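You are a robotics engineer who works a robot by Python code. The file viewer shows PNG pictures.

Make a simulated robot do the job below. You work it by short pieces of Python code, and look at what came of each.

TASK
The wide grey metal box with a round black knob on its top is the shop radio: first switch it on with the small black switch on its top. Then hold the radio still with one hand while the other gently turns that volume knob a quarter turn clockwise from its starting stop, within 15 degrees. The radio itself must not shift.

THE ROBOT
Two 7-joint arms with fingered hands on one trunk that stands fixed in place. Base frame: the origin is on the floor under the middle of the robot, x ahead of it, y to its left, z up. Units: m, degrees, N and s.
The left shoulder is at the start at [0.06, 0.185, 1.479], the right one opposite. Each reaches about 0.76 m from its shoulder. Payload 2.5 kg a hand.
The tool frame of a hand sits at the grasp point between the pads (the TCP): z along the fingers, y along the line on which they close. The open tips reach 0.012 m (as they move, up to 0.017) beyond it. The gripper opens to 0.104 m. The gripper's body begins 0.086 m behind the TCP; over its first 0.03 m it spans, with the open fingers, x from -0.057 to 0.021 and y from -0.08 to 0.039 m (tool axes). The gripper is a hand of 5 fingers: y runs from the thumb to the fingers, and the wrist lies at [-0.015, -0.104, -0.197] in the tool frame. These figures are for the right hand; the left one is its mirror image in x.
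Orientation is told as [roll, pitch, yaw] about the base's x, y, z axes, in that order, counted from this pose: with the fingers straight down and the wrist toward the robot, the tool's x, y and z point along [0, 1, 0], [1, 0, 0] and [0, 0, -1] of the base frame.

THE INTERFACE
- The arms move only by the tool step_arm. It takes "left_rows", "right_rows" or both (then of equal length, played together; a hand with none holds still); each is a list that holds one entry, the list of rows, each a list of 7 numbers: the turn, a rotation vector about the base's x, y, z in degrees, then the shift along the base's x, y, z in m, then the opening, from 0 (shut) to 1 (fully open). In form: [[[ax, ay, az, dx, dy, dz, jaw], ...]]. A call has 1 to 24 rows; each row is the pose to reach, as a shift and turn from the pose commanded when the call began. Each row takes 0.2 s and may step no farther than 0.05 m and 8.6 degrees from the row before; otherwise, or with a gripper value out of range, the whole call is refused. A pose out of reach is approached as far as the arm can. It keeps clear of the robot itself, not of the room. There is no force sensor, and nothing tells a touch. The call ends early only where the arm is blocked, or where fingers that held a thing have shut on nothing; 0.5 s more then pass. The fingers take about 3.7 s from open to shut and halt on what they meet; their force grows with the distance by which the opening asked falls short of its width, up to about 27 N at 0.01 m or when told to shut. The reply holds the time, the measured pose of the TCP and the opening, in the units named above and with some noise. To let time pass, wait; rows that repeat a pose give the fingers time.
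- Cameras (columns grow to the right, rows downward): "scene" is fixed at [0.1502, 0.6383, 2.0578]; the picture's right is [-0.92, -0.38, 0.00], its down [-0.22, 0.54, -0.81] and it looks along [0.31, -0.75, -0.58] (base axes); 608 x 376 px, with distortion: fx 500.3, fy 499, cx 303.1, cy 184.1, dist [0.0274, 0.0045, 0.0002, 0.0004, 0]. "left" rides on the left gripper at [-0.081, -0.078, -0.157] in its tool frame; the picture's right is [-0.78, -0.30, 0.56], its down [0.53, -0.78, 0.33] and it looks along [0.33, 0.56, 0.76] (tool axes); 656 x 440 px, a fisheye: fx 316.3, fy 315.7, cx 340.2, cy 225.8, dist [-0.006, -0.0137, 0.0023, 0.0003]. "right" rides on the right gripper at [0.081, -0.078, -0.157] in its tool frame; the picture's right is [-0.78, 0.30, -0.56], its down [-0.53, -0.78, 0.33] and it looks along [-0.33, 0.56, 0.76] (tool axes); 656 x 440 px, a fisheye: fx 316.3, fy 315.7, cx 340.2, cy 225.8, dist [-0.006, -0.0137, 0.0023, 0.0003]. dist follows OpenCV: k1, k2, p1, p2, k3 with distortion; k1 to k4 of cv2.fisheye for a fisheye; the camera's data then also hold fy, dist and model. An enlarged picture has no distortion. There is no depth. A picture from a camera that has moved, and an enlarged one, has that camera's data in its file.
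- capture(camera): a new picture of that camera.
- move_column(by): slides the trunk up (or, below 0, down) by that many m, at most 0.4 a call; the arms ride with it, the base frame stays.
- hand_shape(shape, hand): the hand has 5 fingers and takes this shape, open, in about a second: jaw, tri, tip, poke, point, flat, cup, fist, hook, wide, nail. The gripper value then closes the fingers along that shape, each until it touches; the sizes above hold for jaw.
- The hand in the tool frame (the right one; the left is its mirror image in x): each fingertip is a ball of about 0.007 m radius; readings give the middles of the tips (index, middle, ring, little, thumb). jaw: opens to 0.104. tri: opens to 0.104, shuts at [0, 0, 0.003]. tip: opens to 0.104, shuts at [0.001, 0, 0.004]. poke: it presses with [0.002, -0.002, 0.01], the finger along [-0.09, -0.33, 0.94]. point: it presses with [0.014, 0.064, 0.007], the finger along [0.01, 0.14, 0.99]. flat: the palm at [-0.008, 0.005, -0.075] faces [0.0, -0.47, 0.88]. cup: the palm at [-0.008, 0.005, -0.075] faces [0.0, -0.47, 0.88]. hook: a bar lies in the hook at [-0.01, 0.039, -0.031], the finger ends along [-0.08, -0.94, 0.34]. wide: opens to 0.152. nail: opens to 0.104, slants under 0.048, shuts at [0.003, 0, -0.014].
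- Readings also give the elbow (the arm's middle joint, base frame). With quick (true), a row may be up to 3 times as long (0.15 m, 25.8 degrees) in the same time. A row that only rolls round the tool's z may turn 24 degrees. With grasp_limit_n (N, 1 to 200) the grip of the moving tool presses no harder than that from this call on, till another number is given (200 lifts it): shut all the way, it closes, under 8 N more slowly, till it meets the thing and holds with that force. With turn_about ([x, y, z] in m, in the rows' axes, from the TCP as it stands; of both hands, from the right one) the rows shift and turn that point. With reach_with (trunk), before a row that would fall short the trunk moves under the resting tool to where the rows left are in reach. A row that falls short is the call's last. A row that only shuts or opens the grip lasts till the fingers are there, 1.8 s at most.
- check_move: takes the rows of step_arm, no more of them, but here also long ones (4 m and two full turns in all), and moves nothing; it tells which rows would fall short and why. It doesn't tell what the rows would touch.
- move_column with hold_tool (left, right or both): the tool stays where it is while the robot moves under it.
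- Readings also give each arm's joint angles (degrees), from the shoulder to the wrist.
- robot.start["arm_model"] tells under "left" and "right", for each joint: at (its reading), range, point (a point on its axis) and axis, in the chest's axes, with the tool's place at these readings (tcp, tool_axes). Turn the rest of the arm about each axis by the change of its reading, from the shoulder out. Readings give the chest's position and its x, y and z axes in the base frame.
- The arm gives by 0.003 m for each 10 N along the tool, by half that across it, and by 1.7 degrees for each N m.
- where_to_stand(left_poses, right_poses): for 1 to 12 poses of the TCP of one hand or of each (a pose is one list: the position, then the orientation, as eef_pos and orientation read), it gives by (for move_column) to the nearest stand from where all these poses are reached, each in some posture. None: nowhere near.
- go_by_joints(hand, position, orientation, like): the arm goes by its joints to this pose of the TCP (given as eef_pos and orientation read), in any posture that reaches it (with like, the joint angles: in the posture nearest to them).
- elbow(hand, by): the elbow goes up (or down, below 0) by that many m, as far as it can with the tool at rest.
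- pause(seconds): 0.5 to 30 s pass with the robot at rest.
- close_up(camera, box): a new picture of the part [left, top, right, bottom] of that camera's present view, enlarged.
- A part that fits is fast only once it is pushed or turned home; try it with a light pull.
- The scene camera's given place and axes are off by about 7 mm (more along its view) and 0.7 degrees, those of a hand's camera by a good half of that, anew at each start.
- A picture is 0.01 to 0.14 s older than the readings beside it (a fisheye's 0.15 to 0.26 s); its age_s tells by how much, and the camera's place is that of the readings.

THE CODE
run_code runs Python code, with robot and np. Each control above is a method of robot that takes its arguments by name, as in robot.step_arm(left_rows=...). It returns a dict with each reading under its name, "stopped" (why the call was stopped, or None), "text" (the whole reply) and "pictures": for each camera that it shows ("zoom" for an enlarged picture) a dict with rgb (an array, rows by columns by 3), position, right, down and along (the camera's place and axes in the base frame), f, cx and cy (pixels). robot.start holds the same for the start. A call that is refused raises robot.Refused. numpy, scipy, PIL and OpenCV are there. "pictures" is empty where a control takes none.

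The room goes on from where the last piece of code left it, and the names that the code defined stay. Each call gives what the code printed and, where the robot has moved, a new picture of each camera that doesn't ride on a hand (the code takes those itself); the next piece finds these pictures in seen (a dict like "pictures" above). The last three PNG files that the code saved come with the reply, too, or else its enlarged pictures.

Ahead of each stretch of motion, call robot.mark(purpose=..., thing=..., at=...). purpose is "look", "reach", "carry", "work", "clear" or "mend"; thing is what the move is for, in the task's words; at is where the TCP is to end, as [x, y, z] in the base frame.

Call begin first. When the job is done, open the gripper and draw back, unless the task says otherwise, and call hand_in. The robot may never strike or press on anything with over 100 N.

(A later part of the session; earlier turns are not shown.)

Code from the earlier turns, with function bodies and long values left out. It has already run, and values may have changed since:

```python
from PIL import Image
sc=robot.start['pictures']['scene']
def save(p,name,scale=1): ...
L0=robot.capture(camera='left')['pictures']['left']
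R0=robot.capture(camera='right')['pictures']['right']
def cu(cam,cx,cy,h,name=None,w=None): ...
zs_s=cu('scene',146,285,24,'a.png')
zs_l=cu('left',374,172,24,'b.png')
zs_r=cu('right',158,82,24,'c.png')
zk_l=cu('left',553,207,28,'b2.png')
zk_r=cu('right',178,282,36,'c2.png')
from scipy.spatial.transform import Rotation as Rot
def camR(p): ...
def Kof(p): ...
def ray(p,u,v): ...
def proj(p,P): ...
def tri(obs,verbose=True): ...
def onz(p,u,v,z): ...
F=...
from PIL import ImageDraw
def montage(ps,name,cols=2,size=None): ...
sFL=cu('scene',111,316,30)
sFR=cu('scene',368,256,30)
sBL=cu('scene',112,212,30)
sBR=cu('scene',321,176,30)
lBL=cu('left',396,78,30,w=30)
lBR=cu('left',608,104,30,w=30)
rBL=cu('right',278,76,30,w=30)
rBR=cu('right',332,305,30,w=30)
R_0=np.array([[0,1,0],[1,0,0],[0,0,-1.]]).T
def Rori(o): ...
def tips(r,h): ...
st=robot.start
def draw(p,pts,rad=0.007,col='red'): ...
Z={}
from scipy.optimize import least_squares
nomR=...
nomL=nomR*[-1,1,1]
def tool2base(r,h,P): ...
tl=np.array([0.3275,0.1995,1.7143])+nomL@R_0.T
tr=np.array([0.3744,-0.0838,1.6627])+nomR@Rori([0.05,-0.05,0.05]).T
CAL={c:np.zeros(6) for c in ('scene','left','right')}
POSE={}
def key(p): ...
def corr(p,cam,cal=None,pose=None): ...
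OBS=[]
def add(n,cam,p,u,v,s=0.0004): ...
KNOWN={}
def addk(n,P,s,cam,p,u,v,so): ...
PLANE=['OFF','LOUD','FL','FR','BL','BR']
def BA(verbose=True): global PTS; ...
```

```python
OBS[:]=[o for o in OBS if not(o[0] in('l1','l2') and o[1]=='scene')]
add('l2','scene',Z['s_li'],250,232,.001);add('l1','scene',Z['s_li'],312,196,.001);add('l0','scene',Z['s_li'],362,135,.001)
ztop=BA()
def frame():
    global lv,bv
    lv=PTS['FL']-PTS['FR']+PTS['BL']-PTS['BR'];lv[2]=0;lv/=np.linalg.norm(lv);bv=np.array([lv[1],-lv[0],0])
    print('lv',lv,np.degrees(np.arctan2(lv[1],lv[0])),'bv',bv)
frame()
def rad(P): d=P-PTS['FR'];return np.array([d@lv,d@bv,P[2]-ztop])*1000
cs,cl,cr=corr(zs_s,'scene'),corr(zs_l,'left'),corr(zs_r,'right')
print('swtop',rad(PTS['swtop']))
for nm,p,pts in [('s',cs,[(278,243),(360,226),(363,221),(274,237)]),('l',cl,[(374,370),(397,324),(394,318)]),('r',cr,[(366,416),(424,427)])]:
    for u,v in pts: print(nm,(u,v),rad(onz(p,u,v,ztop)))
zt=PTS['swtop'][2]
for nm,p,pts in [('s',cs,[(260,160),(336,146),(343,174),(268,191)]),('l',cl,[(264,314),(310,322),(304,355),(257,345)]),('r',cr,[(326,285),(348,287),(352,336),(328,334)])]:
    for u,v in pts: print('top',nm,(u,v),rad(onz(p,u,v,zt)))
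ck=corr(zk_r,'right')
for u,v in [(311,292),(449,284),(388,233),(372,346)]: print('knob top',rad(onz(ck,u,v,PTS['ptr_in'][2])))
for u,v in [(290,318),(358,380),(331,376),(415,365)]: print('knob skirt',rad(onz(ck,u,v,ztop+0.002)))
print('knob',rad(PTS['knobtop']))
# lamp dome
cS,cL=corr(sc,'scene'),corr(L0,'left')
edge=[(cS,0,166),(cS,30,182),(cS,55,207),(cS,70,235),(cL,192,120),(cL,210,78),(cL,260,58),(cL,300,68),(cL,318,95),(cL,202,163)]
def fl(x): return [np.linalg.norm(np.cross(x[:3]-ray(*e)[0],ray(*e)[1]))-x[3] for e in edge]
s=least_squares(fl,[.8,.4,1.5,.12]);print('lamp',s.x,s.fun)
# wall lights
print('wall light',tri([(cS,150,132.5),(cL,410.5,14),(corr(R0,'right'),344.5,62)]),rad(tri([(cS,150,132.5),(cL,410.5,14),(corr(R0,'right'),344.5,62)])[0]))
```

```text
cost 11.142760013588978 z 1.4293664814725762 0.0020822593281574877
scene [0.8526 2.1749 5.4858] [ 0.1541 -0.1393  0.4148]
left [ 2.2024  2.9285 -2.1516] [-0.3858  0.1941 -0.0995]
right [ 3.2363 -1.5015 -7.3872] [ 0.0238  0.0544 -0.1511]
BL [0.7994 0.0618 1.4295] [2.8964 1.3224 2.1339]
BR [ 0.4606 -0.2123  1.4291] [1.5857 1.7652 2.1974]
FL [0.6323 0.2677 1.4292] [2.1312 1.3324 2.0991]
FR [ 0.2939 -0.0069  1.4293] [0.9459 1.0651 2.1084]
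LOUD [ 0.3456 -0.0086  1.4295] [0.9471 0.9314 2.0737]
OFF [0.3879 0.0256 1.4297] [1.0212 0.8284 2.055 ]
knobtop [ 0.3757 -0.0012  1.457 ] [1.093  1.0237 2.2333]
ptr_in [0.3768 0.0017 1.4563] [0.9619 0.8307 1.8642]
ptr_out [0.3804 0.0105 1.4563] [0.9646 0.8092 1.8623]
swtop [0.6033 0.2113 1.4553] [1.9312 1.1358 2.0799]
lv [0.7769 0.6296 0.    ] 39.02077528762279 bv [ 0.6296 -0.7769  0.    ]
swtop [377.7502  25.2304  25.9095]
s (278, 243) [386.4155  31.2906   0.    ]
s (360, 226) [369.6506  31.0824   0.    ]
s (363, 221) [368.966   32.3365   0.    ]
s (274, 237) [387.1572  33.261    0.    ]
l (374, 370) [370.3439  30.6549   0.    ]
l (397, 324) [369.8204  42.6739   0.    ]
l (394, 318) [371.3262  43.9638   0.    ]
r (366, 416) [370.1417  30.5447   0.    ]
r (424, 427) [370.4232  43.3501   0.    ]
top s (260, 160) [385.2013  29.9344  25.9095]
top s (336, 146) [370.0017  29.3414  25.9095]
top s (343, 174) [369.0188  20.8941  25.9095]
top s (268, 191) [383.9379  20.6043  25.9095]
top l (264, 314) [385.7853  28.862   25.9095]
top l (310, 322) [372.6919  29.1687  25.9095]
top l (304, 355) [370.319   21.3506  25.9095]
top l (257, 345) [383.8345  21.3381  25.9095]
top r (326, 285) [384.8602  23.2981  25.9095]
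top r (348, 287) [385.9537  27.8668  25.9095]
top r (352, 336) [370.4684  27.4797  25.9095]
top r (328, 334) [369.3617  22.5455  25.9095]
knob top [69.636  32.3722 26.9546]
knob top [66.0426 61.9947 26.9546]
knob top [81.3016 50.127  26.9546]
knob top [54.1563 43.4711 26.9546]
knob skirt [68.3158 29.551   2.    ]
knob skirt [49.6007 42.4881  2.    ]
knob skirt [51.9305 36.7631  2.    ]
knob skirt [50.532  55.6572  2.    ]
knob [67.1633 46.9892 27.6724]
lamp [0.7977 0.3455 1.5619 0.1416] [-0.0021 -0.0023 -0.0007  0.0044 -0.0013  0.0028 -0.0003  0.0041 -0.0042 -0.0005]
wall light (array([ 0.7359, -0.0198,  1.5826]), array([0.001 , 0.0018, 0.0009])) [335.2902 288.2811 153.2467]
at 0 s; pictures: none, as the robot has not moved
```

```python
def W(l,b,z): return np.array([PTS['FR'][0],PTS['FR'][1],ztop])+lv*l+bv*b+np.array([0,0,z])
CMD={'left':(np.array([0.3275,0.1997,1.7142]),Rori([0,0,0])),'right':(np.array([0.3744,-0.0836,1.6628]),Rori([0,0,0]))}
def row(h,P,R,j):
    P0,R0_=CMD[h];return [*Rot.from_matrix(R@R0_.T).as_rotvec(degrees=True),*(np.array(P)-P0),j]
def chk(h,poses):
    r=robot.check_move(**{h+'_rows':[[[float(x) for x in row(h,P,Rori(o),1.)] for P,o in poses]]});return r
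for yaw in(-51,-35):
    r=chk('left',[(W(.378,0,.08),[0,0,yaw]),(W(.378,0,.02),[0,0,yaw]),(W(.378,.035,.02),[0,0,yaw]),(W(.32,.13,.06),[0,0,yaw]),(W(.32,.13,.0),[0,0,yaw])]);print(yaw,r['text'])
K=PTS['knobtop']
for y0 in(90,70,45,20):
    r=chk('right',[(K+[0,0,.05],[0,0,y0]),(K+[0,0,-.01],[0,0,y0]),(K+[0,0,-.01],[0,0,y0-45]),(K+[0,0,-.01],[0,0,y0-90]),(K+[0,0,-.01],[0,0,y0-105])]);print(y0,r['text'])
print(r.keys())
```

```text
-51 left hand would fall short: row 1, 3, 4, 5 (row 1: the arm is stretched; short by 0.018 m and 3.0 degrees; another posture of the arm reaches the last pose; with reach_with the robot looks for a place from which the rows are in reach)
left fingertips at the last pose, as now bent (base frame): [[0.656, 0.045, 1.427], [0.67, 0.055, 1.426], [0.684, 0.065, 1.43], [0.694, 0.076, 1.449], [0.587, 0.14, 1.428]]
-35 every row is in reach
left fingertips at the last pose, as now bent (base frame): [[0.669, 0.056, 1.427], [0.679, 0.069, 1.426], [0.69, 0.082, 1.43], [0.696, 0.096, 1.449], [0.576, 0.128, 1.428]]
90 right hand would fall short: row 1, 2, 3 (row 1: joint 7 at its end (1 is at the shoulder); short by 0.037 m and 19.0 degrees; another posture of the arm reaches the last pose; with reach_with the robot looks for a place from which the rows are in reach)
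right fingertips at the last pose, as now bent (base frame): [[0.433, -0.011, 1.444], [0.43, -0.028, 1.443], [0.425, -0.044, 1.447], [0.42, -0.058, 1.466], [0.319, 0.014, 1.444]]
70 every row is in reach
right fingertips at the last pose, as now bent (base frame): [[0.427, -0.03, 1.444], [0.418, -0.044, 1.443], [0.408, -0.058, 1.447], [0.398, -0.07, 1.466], [0.327, 0.032, 1.444]]
45 every row is in reach
right fingertips at the last pose, as now bent (base frame): [[0.41, -0.049, 1.444], [0.396, -0.058, 1.443], [0.381, -0.067, 1.447], [0.367, -0.072, 1.466], [0.346, 0.049, 1.444]]
20 every row is in reach
right fingertips at the last pose, as now bent (base frame): [[0.387, -0.059, 1.444], [0.37, -0.061, 1.443], [0.353, -0.063, 1.447], [0.338, -0.062, 1.466], [0.371, 0.057, 1.444]]
dict_keys(['stopped', 'text', 'every row is in reach', 'right fingertips at the last pose, as now bent (base frame)', 'pictures'])
at 0 s; pictures: scene
```

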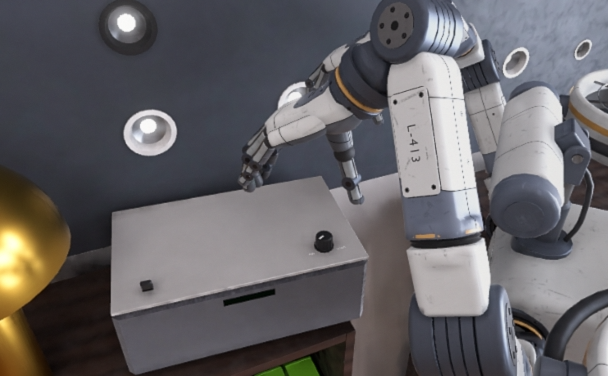

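```python
AM=robot.start['arm_model']
def FK(h,q,chest=np.array([0,0,1.479])):
    m=AM[h];R=np.eye(3);t=np.zeros(3);pts=[];axs=[]
    for i in range(7):
        p=np.array(m['point'][i]);a=np.array(m['axis'][i]);a=a/np.linalg.norm(a)
        pts.append(R@p+t+chest);axs.append(R@a)
        Ri=Rot.from_rotvec(a*np.radians(q[i]-m['at'][i])).as_matrix()
        t=t+R@(p-Ri@p);R=R@Ri
    return R@np.array(m['tcp'])+t+chest,R@np.array(m['tool_axes']).T,np.array(pts),np.array(axs)
def IK(h,q,P,R,n=60):
    q=np.array(q,float);rg=np.array(AM[h]['range'])
    for it in range(n):
        p,r,pts,axs=FK(h,q);e=np.r_[P-p,0.3*Rot.from_matrix(R@r.T).as_rotvec()]
        if np.linalg.norm(e)<1e-4:break
        e*=min(1,0.015/np.linalg.norm(e))
        J=np.r_[np.cross(axs,p-pts).T,0.3*axs.T]
        q=np.clip(q+np.degrees(J.T@np.linalg.solve(J@J.T+1e-4*np.eye(6),e)),rg[:,0],rg[:,1])
    return q,np.linalg.norm(e)
def sim(h,q,poses):
    for P,o in poses:
        q,e=IK(h,q,P,Rori(o));pts=FK(h,q)[2]
        print(np.round(P,3),o,'q',np.round(q),'err %.3f'%e,'elbow',np.round(pts[3],3),'b %.0f'%rad(pts[3])[1],'wrist',np.round(pts[5],3))
    return q
qR=st['right_joint angles'];qL=st['left_joint angles']
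for y0 in (60,45,30):
    sim('right',qR,[(K+[0,0,.05],[0,0,y0]),(K+[0,0,-.01],[0,0,y0]),(K+[0,0,-.01],[0,0,y0-45]),(K+[0,0,-.01],[0,0,y0-90])]);print()
for o in ([0,0,-51],[0,-10,-51],[0,-10,-40]):
    off=Rori(o)@nomL[0]
    sim('left',qL,[(W(.378,-.01,.06)-off,o),(W(.378,0,.02)-off,o),(W(.378,.035,.02)-off,o),(W(.30,.12,.04),[0,0,-35]),(W(.30,.12,.01),[0,0,-35])]);print()
cR=corr(R0,'right')
# lower edge of the dark wall panel: plane through each camera, intersected
def plane(p,a,b):
    o,d1=ray(p,*a);_,d2=ray(p,*b);n=np.cross(d1,d2);n/=np.linalg.norm(n);return o,n
o1,n1=plane(cS,(331,189),(396,173.5))
for uv in[(335,312),(358,365),(381,438)]:
    o,d=ray(cR,*uv);P=o+d*((o1-o)@n1)/(d@n1);print('panel edge',rad(P))
print('light2',rad(tri([(cS,299,101),(cL,595,13)])[0]))
```

```text
[ 0.376 -0.001  1.507] [0, 0, 60] q [ 118.   35.  -75.  101.  -69.   78. -165.] err 0.000 elbow [ 0.264 -0.323  1.591] b 227 wrist [ 0.336 -0.099  1.704]
[ 0.376 -0.001  1.447] [0, 0, 60] q [ 112.   38.  -79.  111.  -76.   71. -162.] err 0.000 elbow [ 0.267 -0.337  1.565] b 240 wrist [ 0.337 -0.099  1.644]
[ 0.376 -0.001  1.447] [0, 0, 15] q [ 125.   30.  -88.  118.  -90.   83. -104.] err 0.000 elbow [ 0.26  -0.302  1.62 ] b 207 wrist [ 0.279 -0.043  1.644]
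[ 0.376 -0.001  1.447] [0, 0, -30] q [132.  12. -95. 105. -81. 102. -63.] err 0.000 elbow [ 0.259 -0.222  1.658] b 145 wrist [0.278 0.038 1.644]

[ 0.376 -0.001  1.507] [0, 0, 45] q [ 123.   34.  -79.  106.  -75.   78. -146.] err 0.000 elbow [ 0.255 -0.321  1.608] b 220 wrist [ 0.312 -0.086  1.704]
[ 0.376 -0.001  1.447] [0, 0, 45] q [ 117.   38.  -83.  115.  -82.   72. -141.] err 0.000 elbow [ 0.26  -0.334  1.584] b 233 wrist [ 0.312 -0.086  1.644]
[ 0.376 -0.001  1.447] [0, 0, 0] q [129.  24. -91. 115. -88.  89. -89.] err 0.000 elbow [ 0.258 -0.277  1.64 ] b 187 wrist [ 0.271 -0.016  1.644]
[ 0.376 -0.001  1.447] [0, 0, -45] q [134.   6. -98.  98. -75. 107. -52.] err 0.000 elbow [ 0.257 -0.196  1.664] b 124 wrist [0.291 0.062 1.644]

[ 0.376 -0.001  1.507] [0, 0, 30] q [ 128.   32.  -83.  108.  -79.   81. -128.] err 0.000 elbow [ 0.248 -0.311  1.628] b 207 wrist [ 0.293 -0.066  1.704]
[ 0.376 -0.001  1.447] [0, 0, 30] q [ 123.   35.  -87.  118.  -87.   75. -122.] err 0.000 elbow [ 0.256 -0.322  1.606] b 221 wrist [ 0.293 -0.066  1.644]
[ 0.376 -0.001  1.447] [0, 0, -15] q [132.  18. -94. 111. -85.  95. -75.] err 0.000 elbow [ 0.255 -0.249  1.655] b 163 wrist [0.271 0.011 1.644]
[ 0.376 -0.001  1.447] [0, 0, -60] q [ 134.    1. -102.   91.  -69.  111.  -42.] err 0.000 elbow [ 0.256 -0.172  1.666] b 104 wrist [0.31  0.082 1.644]

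[0.549 0.288 1.493] [0, 0, -51] q [117.  38. -93.  32. 120. -92. -50.] err 0.000 elbow [0.263 0.334 1.58 ] b -284 wrist [0.495 0.379 1.69 ]
[0.555 0.28  1.453] [0, 0, -51] q [112.  42. -93.  43. 120. -85. -47.] err 0.000 elbow [0.257 0.352 1.559] b -302 wrist [0.501 0.371 1.65 ]
[0.577 0.253 1.453] [0, 0, -51] q [111.  35. -93.  34. 121. -85. -48.] err 0.000 elbow [0.278 0.321 1.562] b -265 wrist [0.523 0.344 1.65 ]
[0.603 0.089 1.469] [0, 0, -35] q [116.  20. -99.  47. 113. -69.  -8.] err 0.000 elbow [0.297 0.258 1.588] b -204 wrist [0.526 0.161 1.667]
[0.603 0.089 1.439] [0, 0, -35] q [ 113.   23. -101.   53.  111.  -65.   -5.] err 0.000 elbow [0.297 0.271 1.577] b -214 wrist [0.526 0.161 1.637]

[0.549 0.288 1.482] [0, -10, -51] q [114.  49. -92.  47. 126. -82. -48.] err 0.000 elbow [0.236 0.375 1.557] b -334 wrist [0.474 0.404 1.658]
[0.555 0.28  1.442] [0, -10, -51] q [109.  52. -92.  54. 127. -76. -48.] err 0.000 elbow [0.233 0.385 1.539] b -343 wrist [0.481 0.396 1.618]
[0.577 0.253 1.442] [0, -10, -51] q [108.  46. -92.  49. 127. -74. -47.] err 0.000 elbow [0.253 0.364 1.542] b -313 wrist [0.503 0.369 1.618]
[0.603 0.089 1.469] [0, 0, -35] q [ 117.   20. -102.   47.  115.  -68.   -8.] err 0.000 elbow [0.295 0.257 1.592] b -205 wrist [0.526 0.161 1.667]
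[0.603 0.089 1.439] [0, 0, -35] q [ 115.   23. -103.   53.  114.  -64.   -6.] err 0.000 elbow [0.296 0.27  1.581] b -214 wrist [0.526 0.161 1.637]

[0.54  0.281 1.482] [0, -10, -40] q [118.  57. -95.  66. 120. -72. -30.] err 0.000 elbow [0.206 0.4   1.555] b -371 wrist [0.445 0.38  1.658]
[0.547 0.273 1.442] [0, -10, -40] q [114.  59. -96.  71. 119. -65. -29.] err 0.000 elbow [0.205 0.405 1.54 ] b -377 wrist [0.451 0.373 1.618]
[0.569 0.246 1.442] [0, -10, -40] q [112.  53. -97.  67. 119. -63. -28.] err 0.000 elbow [0.227 0.388 1.545] b -349 wrist [0.473 0.345 1.618]
[0.603 0.089 1.469] [0, 0, -35] q [ 116.   20. -101.   47.  115.  -69.   -8.] err 0.000 elbow [0.296 0.258 1.591] b -204 wrist [0.526 0.161 1.667]
[0.603 0.089 1.439] [0, 0, -35] q [ 114.   23. -102.   53.  113.  -64.   -6.] err 0.000 elbow [0.296 0.271 1.58 ] b -214 wrist [0.526 0.161 1.637]

panel edge [-15.9813 323.8766 -90.5173]
panel edge [-131.1269  353.6232 -107.1585]
panel edge [-294.4626  347.3998  -91.8618]
light2 [ 27.352  322.6642 150.033 ]
at 0 s; pictures: none, as the robot has not moved
```

```python
from scipy.spatial.transform import Slerp
from scipy.interpolate import PchipInterpolator
JAW={'left':1.0,'right':1.0}
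def path(h,P,o,n,j=None,via=None):
    P0,Ra=CMD[h];Rb=Rori(o);j=JAW[h] if j is None else j
    s=np.linspace(0,1,n+1)[1:];s=0.5*s+0.5*(3*s**2-2*s**3) if n<5 else 3*s**2-2*s**3
    rv=Rot.from_matrix(Rb@Ra.T).as_rotvec()
    C=[P0]+[np.array(v) for v in (via or [])]+[np.array(P)]
    def bez(t):
        c=list(C)
        while len(c)>1:c=[a*(1-t)+b*t for a,b in zip(c,c[1:])]
        return c[0]
    return [(bez(t),Rot.from_rotvec(rv*t).as_matrix()@Ra,JAW[h]+(j-JAW[h])*t) for t in s]
def args(paths): return {h+'_rows':[[[float(x) for x in row(h,*w)] for w in p]] for h,p in paths.items()}
def show(r):
    print('t',r.get('t'),'stopped',r['stopped'],'chest',r.get('chest position'))
    for h in('left','right'):
        e=(np.array(r[h+'_eef_pos'])-CMD[h][0])*1000
        er=Rot.from_matrix(Rori(r[h+'_orientation'])@CMD[h][1].T).as_rotvec(degrees=True)
        print(h,r[h+'_eef_pos'],r[h+'_orientation'],'err mm',e.round(1),'deg',er.round(2),'w',r[h+'_gripper_width'],'\n   q',r[h+'_joint angles'],'elbow',r[h+'_elbow'],'\n   tips',r[h+'_fingertips'])
def go(paths,**kw):
    global last
    last=robot.step_arm(**args(paths),**kw)
    for h,p in paths.items(): CMD[h]=(p[-1][0],p[-1][1]);JAW[h]=p[-1][2]
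    show(last)
    if last['stopped']: print(last['text'])
    return last
oS=[0,-15,-45];offS=Rori(oS)@nomL[0]
PL=W(.375,-.003,.022)-offS
Kc=np.array([K[0],K[1],ztop]);PR=Kc+[0,0,.065]
pp={'left':path('left',PL,oS,16,via=[PL-0.05*bv+[0,0,.05]]),'right':path('right',PR,[0,0,52],16,j=0.6)}
print(PL,PR);print(robot.check_move(**args(pp))['text'])
```

```text
[0.5468 0.2762 1.4393] [ 0.3757 -0.0012  1.4944]
every row is in reach
left fingertips at the last pose, as now bent (base frame): [[0.583, 0.232, 1.452], [0.596, 0.243, 1.451], [0.608, 0.255, 1.456], [0.613, 0.271, 1.473], [0.507, 0.316, 1.423]]
right fingertips at the last pose, as now bent (base frame): [[0.407, 0.048, 1.491], [0.421, 0.038, 1.49], [0.434, 0.028, 1.494], [0.445, 0.017, 1.513], [0.339, -0.048, 1.492]]
at 0 s; pictures: scene
```

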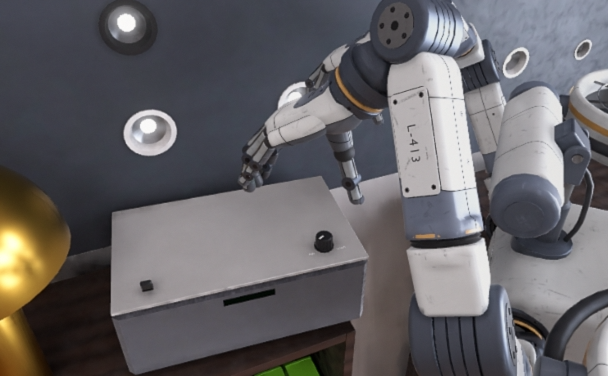

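```python
robot.mark(purpose='reach',thing='small black switch on the radio',at=[float(x) for x in PL])
go({'left':pp['left']})
def look(cam,P,h=30,name=None):
    p=robot.capture(camera=cam)['pictures'][cam];u,v=proj(corr(p,cam),P)[0]
    return p,cu(cam,u,v,h,name,w=h if cam!='scene' else None)
SW=W(.378,.025,.018)
L1,z1l=look('left',SW,45);R1,z1r=look('right',SW,24)
save(L1,'l.png',2)
tl1=tips(last,'left');print([rad(t).round(1) for t in tl1])
montage([draw(corr(z1l,'left'),tl1[:3]),draw(corr(z1r,'right'),tl1[:3])],'m1.png')
print(proj(corr(z1l,'left'),PTS['swtop']),proj(corr(z1r,'right'),PTS['swtop']))
```

```text
t 3.6 stopped None chest [0.0001, -0.0009, 1.479]
left [0.547, 0.2769, 1.4409] [-0.1, -15.1, -45.1] err mm [0.2 0.7 1.6] deg [-0.14 -0.   -0.13] w 0.1036 
   q [110.6, 60.8, -94.7, 68.9, 126.2, -64.1, -39.8] elbow [0.2017, 0.4115, 1.5298] 
   tips [[-0.0056, 0.0578, 0.0037], [0.0105, 0.0587, 0.0032], [0.0281, 0.0602, 0.0001], [0.0424, 0.0569, -0.0184], [-0.0006, -0.059, 0.0029]]
right [0.3745, -0.0833, 1.6634] [0.1, 0.0, 0.1] err mm [0.1 0.3 0.6] deg [0.1 0.  0.1] w 0.1035 
   q [147.5, 25.8, -84.1, 76.0, -75.1, 108.4, -126.4] elbow [0.1922, -0.2885, 1.6931] 
   tips [[0.0056, 0.0584, 0.0028], [-0.0111, 0.0588, 0.0043], [-0.0282, 0.0589, 0.0], [-0.0434, 0.0569, -0.0189], [0.0002, -0.0591, 0.0018]]
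[array([375.5,  -4.1,  23. ]), array([391.6,  -5.1,  23.7]), array([409.2,  -6.2,  27.1]), array([422.6, -15.6,  44. ]), array([ 368.9, -117. ,   -6.6])]
m1.png cell 656 656
[[292.6925 299.5469]] [[366.9154 328.733 ]]
at 4 s; pictures: scene, l.png, m1.png
```

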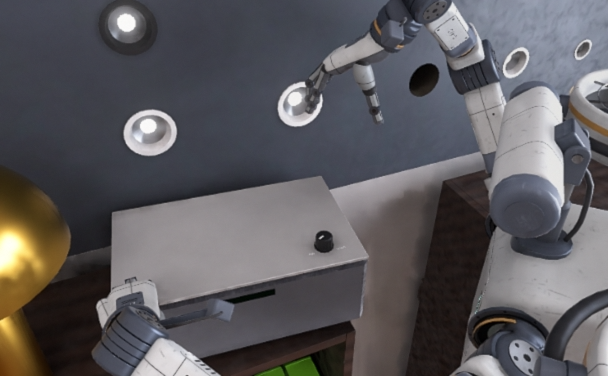

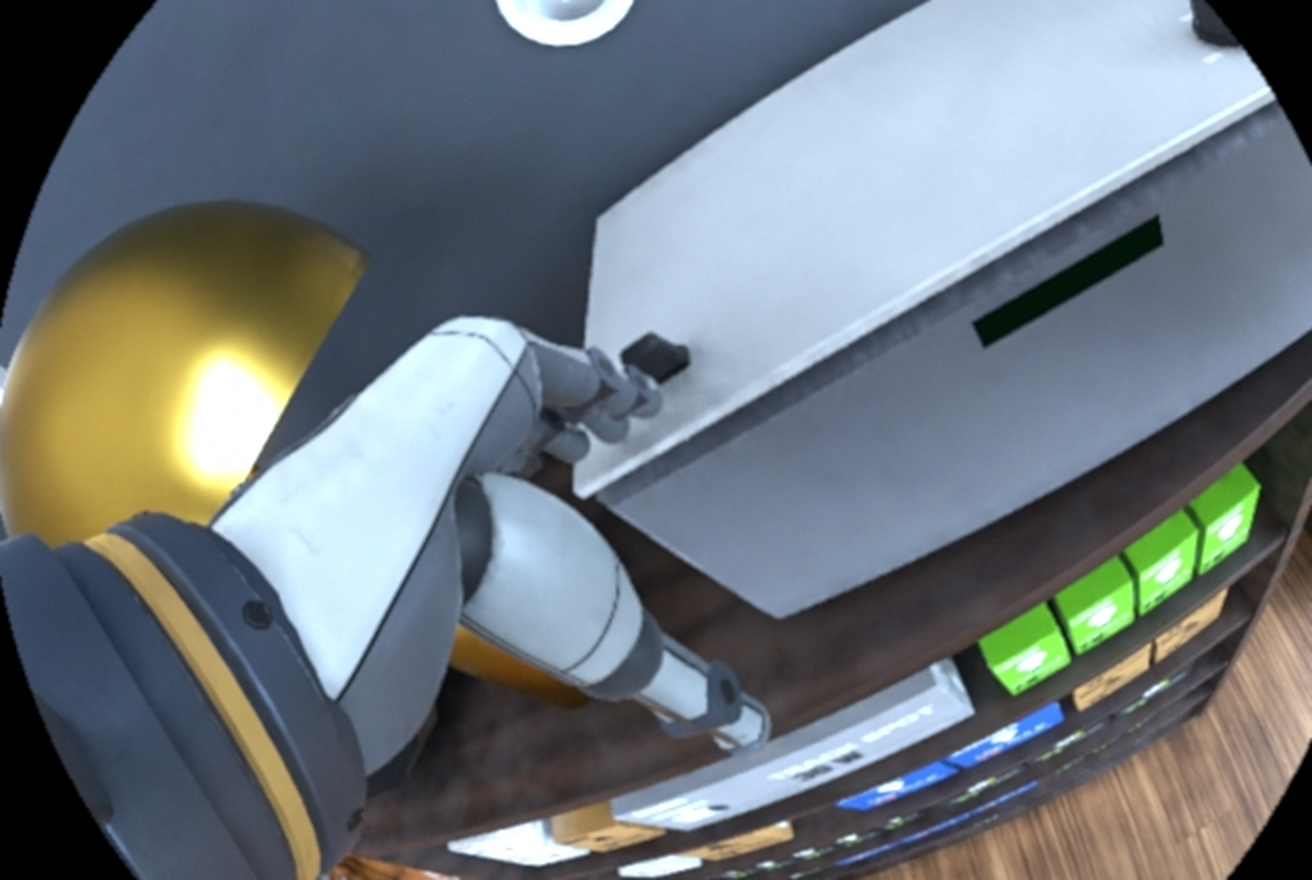

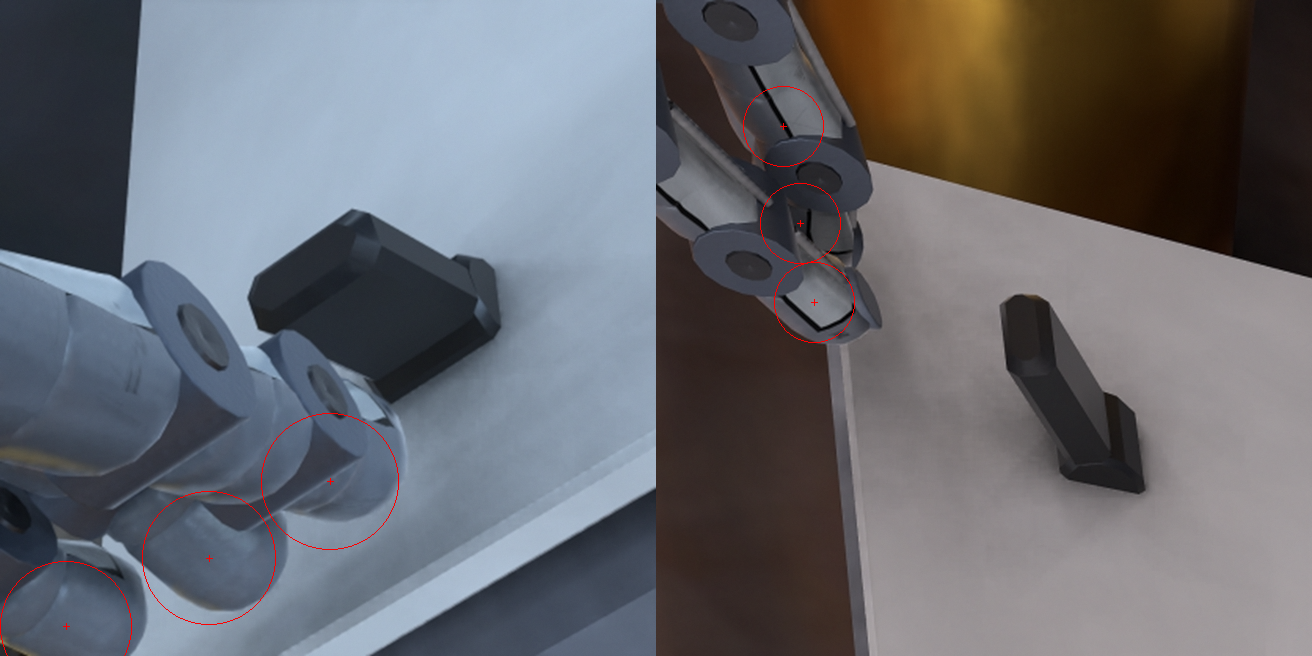

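```python
_,a=look('left',PTS['FL'],24);_,b=look('left',PTS['BL'],24);_,c=look('left',PTS['OFF'],20)
_,d=look('scene',tr[4],24);_,e=look('scene',tr[0],24)
montage([a,b,c],'m1.png');montage([draw(corr(d,'scene'),tr),draw(corr(e,'scene'),tr)],'m2.png')
zz1=(a,b,c,d,e)
print(proj(corr(a,'left'),PTS['FL']),proj(corr(b,'left'),PTS['BL']),proj(corr(c,'left'),PTS['OFF']),proj(corr(d,'scene'),tr[4]),proj(corr(e,'scene'),tr[0]))
```

```text
m1.png cell 656 656
m2.png cell 608 378
[[334.728  329.7143]] [[340.5548 340.0625]] [[306.4104 545.9773]] [[309.537 193.259]] [[305.3318 191.8605]]
at 4 s; pictures: m1.png, m2.png
```

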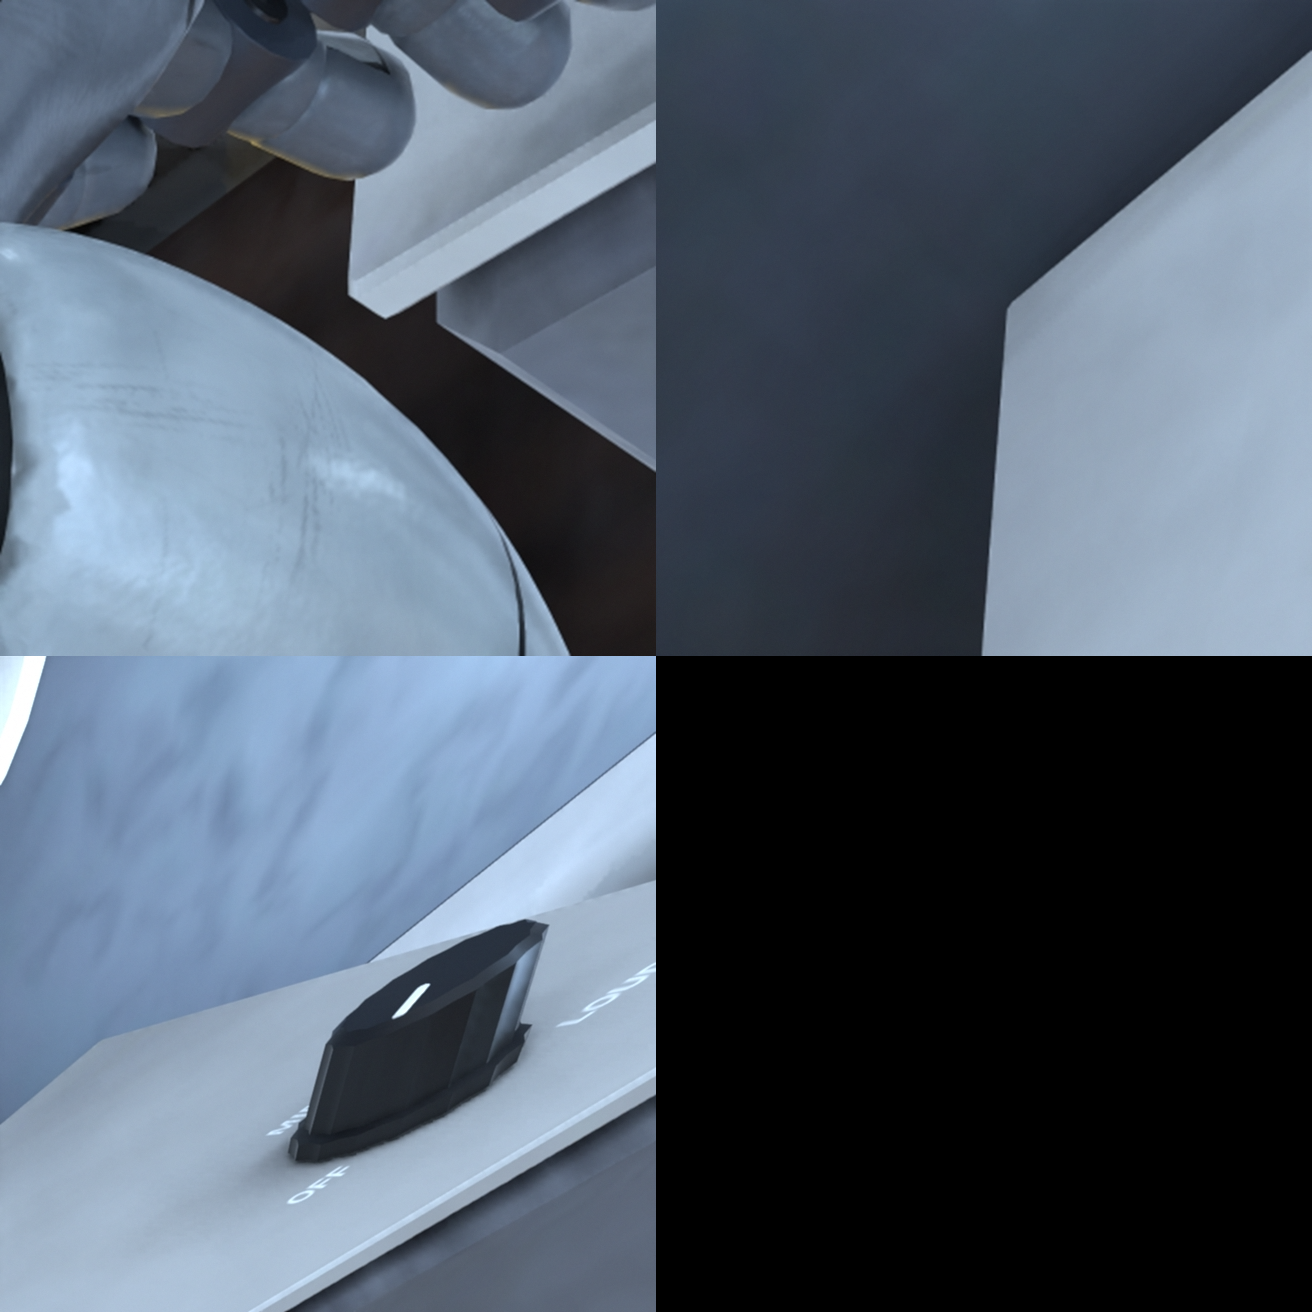

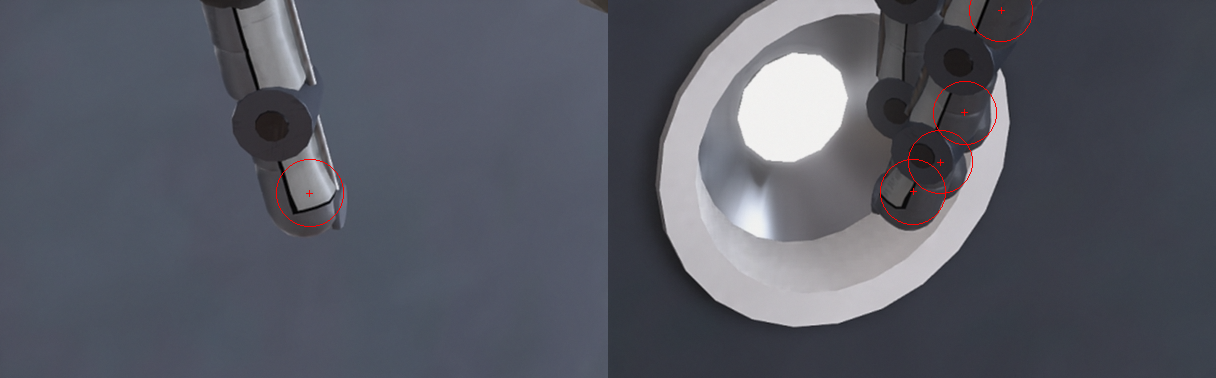

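```python
a,b,c,d,e=zz1
add('FL','left',a,349,285,.0007);add('BL','left',b,1009-656,304,.0007)
add('OFF','left',c,318,1185-656);add('ptr_in','left',c,427,985-656);add('ptr_out','left',c,396,1017-656);add('BR','left',c,102,1040-656,.0007)
add('swtop','left',z1l,308,267,.0006)
add('r4','scene',d,303,200,.001);add('r0','scene',e,303,196,.001)
tl1n=tool2base(last,'left',nomL)
addk('l0b',tl1n[0],.0007,'left',z1l,337,453,.0007);addk('l1b',tl1n[1],.0007,'left',z1l,219,543,.0007)
add('l0b','right',z1r,168,304,.0015)
ztop=BA();frame()
print('sw',rad(PTS['swtop']),'index',rad(PTS['l0b']),'knob',rad(PTS['knobtop']))
cr=corr(zs_r,'right')
for u,v in [(366,416),(424,427)]: print(rad(onz(cr,u,v,ztop)))
```

```text
cost 17.909580716671154 z 1.4323758386021912 0.0009248603559608845
scene [-1.4629  3.7584  8.258 ] [0.3341 0.0935 0.4007]
left [ 1.4759  3.6484 -2.6925] [-0.4464  0.2483 -0.123 ]
right [ 3.1985 -1.8673 -8.4369] [-0.0781  0.0524 -0.1507]
BL [0.7949 0.061  1.4325] [1.4844 0.9966 0.9927]
BR [ 0.4582 -0.2109  1.4324] [0.9149 1.1159 1.0325]
FL [0.6292 0.2658 1.4322] [1.2752 0.7222 0.9776]
FR [ 0.2929 -0.0066  1.4322] [0.7218 0.7829 1.0139]
LOUD [ 0.3443 -0.0083  1.4324] [0.6548 0.6557 0.9701]
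OFF [0.3866 0.0257 1.4325] [0.6453 0.6024 0.889 ]
knobtop [ 0.3744 -0.0009  1.4597] [0.8251 0.8477 1.5258]
ptr_in [0.3754 0.0019 1.459 ] [0.6244 0.5907 0.8345]
ptr_out [0.3792 0.0107 1.4589] [0.6239 0.5823 0.8324]
swtop [0.6011 0.2103 1.4572] [1.2066 0.6861 1.0434]
lv [0.7775 0.6289 0.    ] 38.970899665886776 bv [ 0.6289 -0.7775  0.    ]
sw [375.9654  25.2282  24.8032] index [375.9611  -2.7228  20.7381] knob [66.879  46.827  27.2958]
[367.6413  30.4576   0.    ]
[367.9115  43.1743   0.    ]
at 4 s; pictures: none, as the robot has not moved
```

```python
P2=CMD['left'][0]+bv*0.031
robot.mark(purpose='work',thing='small black switch on the radio',at=[float(x) for x in P2])
go({'left':path('left',P2,oS,8)})
SW=W(.376,.035,.018)
L2,z2l=look('left',SW,45);R2,z2r=look('right',SW,24)
save(L2,'l.png',2)
tl2=tips(last,'left');print([rad(t).round(1) for t in tl2])
montage([z2l,z2r],'m1.png')
```

```text
t 5.7 stopped None chest [-0.0001, -0.0007, 1.479]
left [0.567, 0.2532, 1.4405] [0.0, -15.0, -45.0] err mm [0.8 1.1 1.2] deg [ 0. -0.  0.] w 0.1018 
   q [109.3, 55.7, -94.1, 65.7, 125.5, -62.4, -38.3] elbow [0.2185, 0.3969, 1.5365] 
   tips [[-0.0056, 0.0594, 0.0034], [0.0105, 0.0587, 0.0032], [0.0281, 0.0602, 0.0001], [0.0424, 0.0569, -0.0184], [-0.0006, -0.059, 0.0029]]
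right [0.3743, -0.0831, 1.6635] [0.1, 0.0, 0.1] err mm [-0.1  0.5  0.7] deg [0.1 0.  0.1] w 0.1035 
   q [147.5, 25.8, -84.1, 76.0, -75.1, 108.4, -126.4] elbow [0.1922, -0.2885, 1.6931] 
   tips [[0.0056, 0.0584, 0.0028], [-0.0111, 0.0588, 0.0043], [-0.0282, 0.0589, 0.0], [-0.0434, 0.0569, -0.0189], [0.0002, -0.0591, 0.0018]]
[array([377. ,  28.9,  20.2]), array([392.9,  26.5,  20.2]), array([410.5,  25.3,  23.6]), array([423.9,  15.9,  40.6]), array([370. , -85.4,  -9.9])]
m1.png cell 656 656
at 6 s; pictures: scene, l.png, m1.png
```

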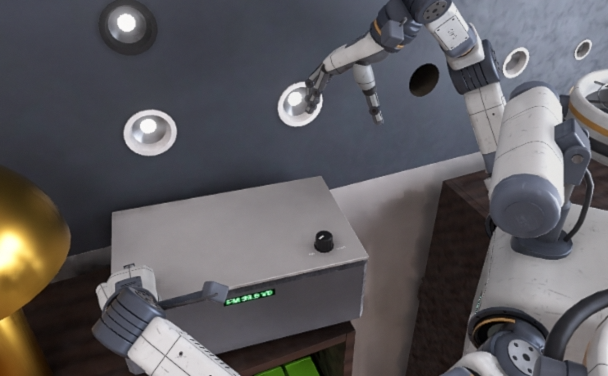

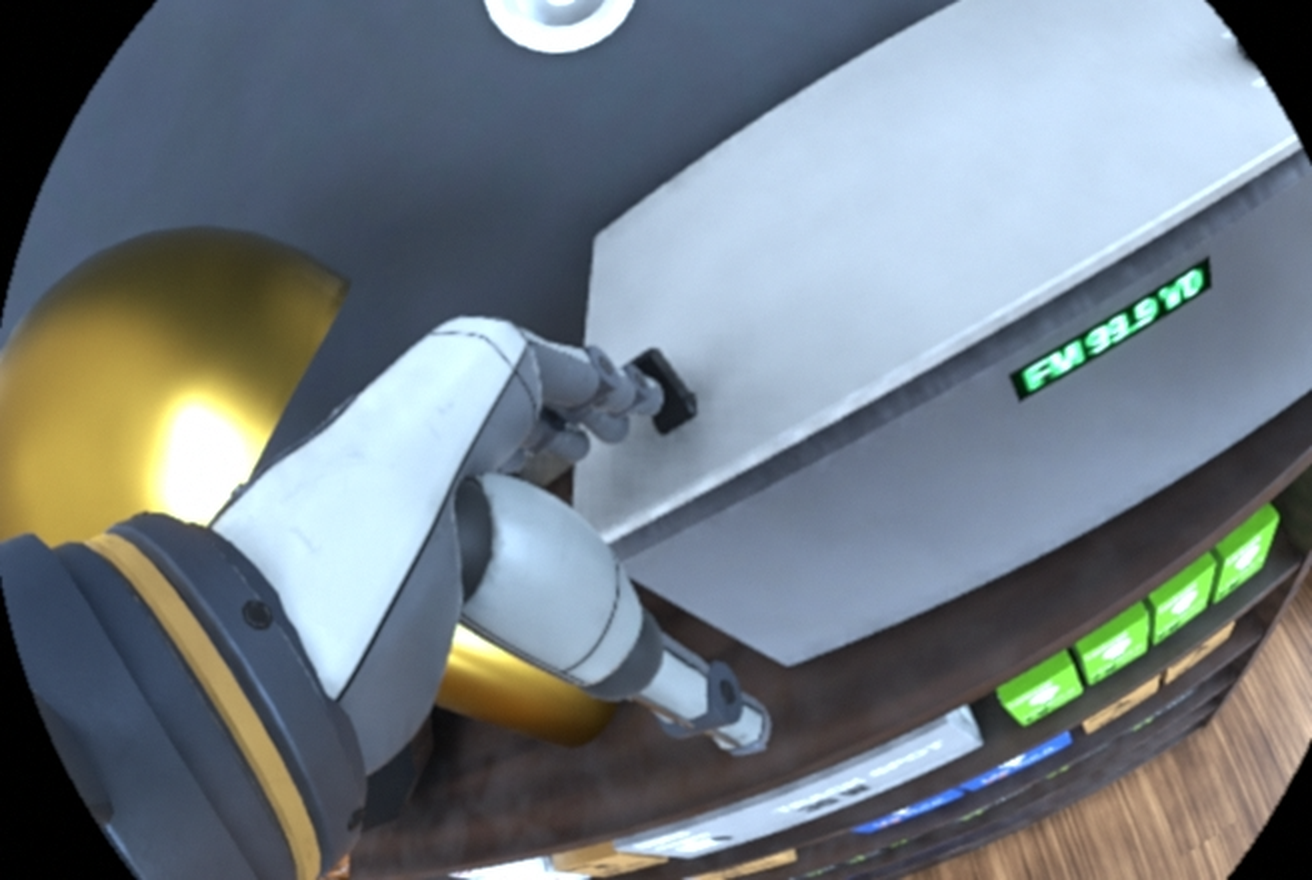

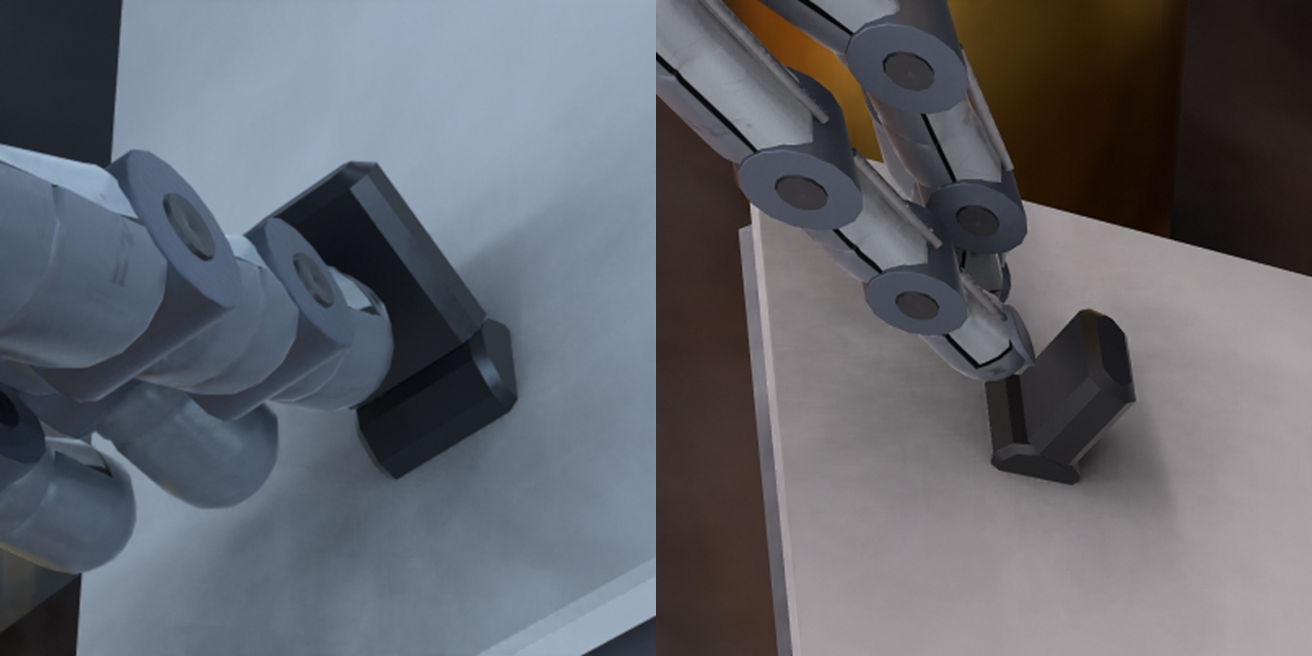

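```python
CMD['left']=(CMD['left'][0]+np.array([.0005,.0007,.001]),CMD['left'][1])
K=PTS['knobtop'];Kc=np.array([K[0],K[1],ztop]);PR=Kc+[0,0,.058]
PH=W(.305,.10,.0075);oH=[0,0,-42];P0=CMD['left'][0]
pp={'left':path('left',PH,oH,18,via=[P0+[0,0,.075]-0.008*bv,PH+[0,0,.06]]),'right':path('right',PR,[0,0,52],18,j=0.55)}
for P,R,j in pp['left']:
    T=P+nomL@R.T;print(' '.join(str(rad(t).round(0)) for t in T[[0,1,2,4]]))
print(robot.check_move(**args(pp))['text'])
```

```text
[376.  28.  22.] [393.  27.  21.] [410.  25.  25.] [370. -86.  -8.]
[376.  28.  27.] [393.  27.  26.] [410.  25.  30.] [369. -86.  -2.]
[376.  29.  34.] [392.  28.  33.] [409.  26.  37.] [368. -86.   7.]
[374.  32.  42.] [390.  31.  42.] [407.  29.  46.] [366. -83.  16.]
[370.  38.  50.] [387.  36.  50.] [404.  35.  54.] [363. -78.  26.]
[365.  47.  57.] [382.  46.  56.] [399.  44.  60.] [357. -69.  35.]
[359.  60.  62.] [375.  58.  61.] [392.  56.  65.] [350. -57.  42.]
[351.  75.  64.] [368.  73.  63.] [385.  71.  67.] [342. -42.  47.]
[343.  91.  63.] [359.  89.  62.] [376.  87.  66.] [333. -26.  48.]
[334. 108.  59.] [351. 106.  58.] [368. 104.  62.] [324. -10.  47.]
[326. 123.  53.] [343. 121.  52.] [360. 119.  56.] [315.   6.  44.]
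[320. 136.  45.] [336. 134.  44.] [353. 132.  48.] [308.  19.  38.]
[315. 146.  36.] [331. 144.  35.] [348. 142.  39.] [303.  29.  31.]
[311. 153.  27.] [328. 151.  26.] [345. 149.  30.] [299.  35.  24.]
[309. 157.  18.] [326. 154.  17.] [343. 153.  21.] [297.  39.  17.]
[309. 158.  11.] [325. 156.  10.] [342. 154.  14.] [296.  41.  11.]
[309. 159.   6.] [325. 156.   5.] [342. 155.   9.] [296.  41.   7.]
[309. 159.   4.] [325. 156.   4.] [342. 155.   8.] [295.  41.   5.]
every row is in reach
left fingertips at the last pose, as now bent (base frame): [[0.632, 0.063, 1.437], [0.644, 0.076, 1.436], [0.656, 0.088, 1.44], [0.664, 0.101, 1.459], [0.549, 0.146, 1.438]]
right fingertips at the last pose, as now bent (base frame): [[0.405, 0.048, 1.487], [0.419, 0.038, 1.486], [0.433, 0.028, 1.49], [0.443, 0.017, 1.509], [0.338, -0.048, 1.488]]
at 6 s; pictures: scene
```

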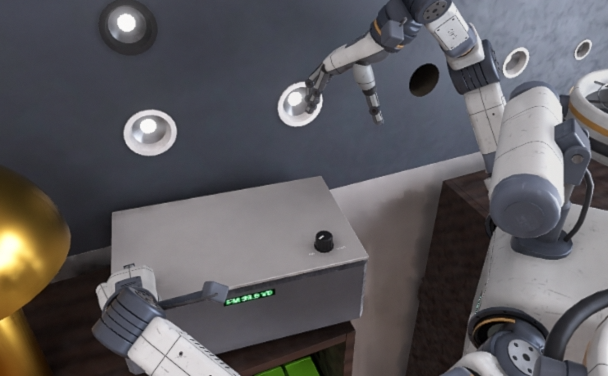

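```python
robot.mark(purpose='reach',thing='volume knob',at=[float(x) for x in PR])
r=robot.hand_shape(shape='tri',hand='right');print(r['right_fingertips'],r['stopped'])
robot.mark(purpose='reach',thing='radio (left hand holds its top, right hand comes over the volume knob)',at=[float(x) for x in PH])
go(pp)
tl3=tips(last,'left');print('L',[rad(t).round(1) for t in tl3])
tr3=tips(last,'right');print('R',[rad(t).round(1) for t in tr3])
R3,z3r=look('right',K-[0,0,.01],60);L3,z3l=look('left',tl3[1],40);_,z3t=look('left',tl3[4],40);_,z3k=look('left',K,40)
save(R3,'r.png',2);montage([z3r,z3l,z3t,z3k],'m1.png')
for n in('ptr_in','ptr_out','OFF','LOUD','knobtop'): print(n,proj(corr(z3r,'right'),PTS[n]),proj(corr(z3k,'left'),PTS[n]))
```

```text
[[0.0082, 0.0581, 0.0032], [-0.0092, 0.0587, 0.0037], [-0.0252, -0.0066, -0.0512], [-0.0356, -0.0086, -0.056], [0.0002, -0.0591, 0.0018]] None
t 10.7 stopped None chest [-0.0011, -0.0006, 1.4796]
left [0.5898, 0.1055, 1.4418] [0.2, -0.8, -41.9] err mm [-3.1 -2.   1.9] deg [-0.39 -0.73  0.1 ] w 0.1007 
   q [114.7, 27.1, -102.7, 55.4, 118.0, -64.8, -15.3] elbow [0.2871, 0.2919, 1.5802] 
   tips [[-0.0058, 0.0579, 0.0033], [0.0105, 0.0587, 0.0032], [0.0281, 0.0602, 0.0001], [0.0424, 0.0569, -0.0184], [-0.0006, -0.059, 0.0029]]
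right [0.3734, -0.0015, 1.4894] [-0.1, -0.1, 51.7] err mm [-1.  -0.6 -1. ] deg [ 0.02 -0.14 -0.3 ] w 0.0587 
   q [118.2, 36.2, -77.7, 107.5, -74.8, 75.7, -153.0] elbow [0.2604, -0.3274, 1.593] 
   tips [[0.0074, 0.036, 0.0046], [-0.0088, 0.0359, 0.0043], [-0.0243, -0.0072, -0.0556], [-0.0363, -0.008, -0.0624], [-0.0001, -0.0372, 0.0024]]
L [array([304.8, 157.7,   6.9]), array([321. , 155.9,   7.1]), array([338.6, 154.6,  10.3]), array([352.1, 148.8,  28.8]), array([291.4,  41.5,   5.7])]
R [array([99.3, 31.5, 52.5]), array([102.7,  47.4,  52.8]), array([ 64. ,  71.9, 112.7]), array([ 65.8,  83.8, 119.5]), array([29.5, 55. , 54.6])]
Traceback (most recent call last):
  File "code17", line 8, in <module>
    R3,z3r=look('right',K-[0,0,.01],60);L3,z3l=look('left',tl3[1],40);_,z3t=look('left',tl3[4],40);_,z3k=look('left',K,40)
                                                                                                         ~~~~^^^^^^^^^^^^^
  File "code12", line 6, in look
    return p,cu(cam,u,v,h,name,w=h if cam!='scene' else None)
             ~~^^^^^^^^^^^^^^^^^^^^^^^^^^^^^^^^^^^^^^^^^^^^^^
  File "code2", line 4, in cu
    r=robot.close_up(camera=cam,box=[int(cx-w),int(cy-h),int(cx+w),int(cy+h)])
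Refused: 690 is not a number from 0 to 656
at 11 s; pictures: scene, 061_zoom.png, 063_zoom.png, 065_zoom.png
```

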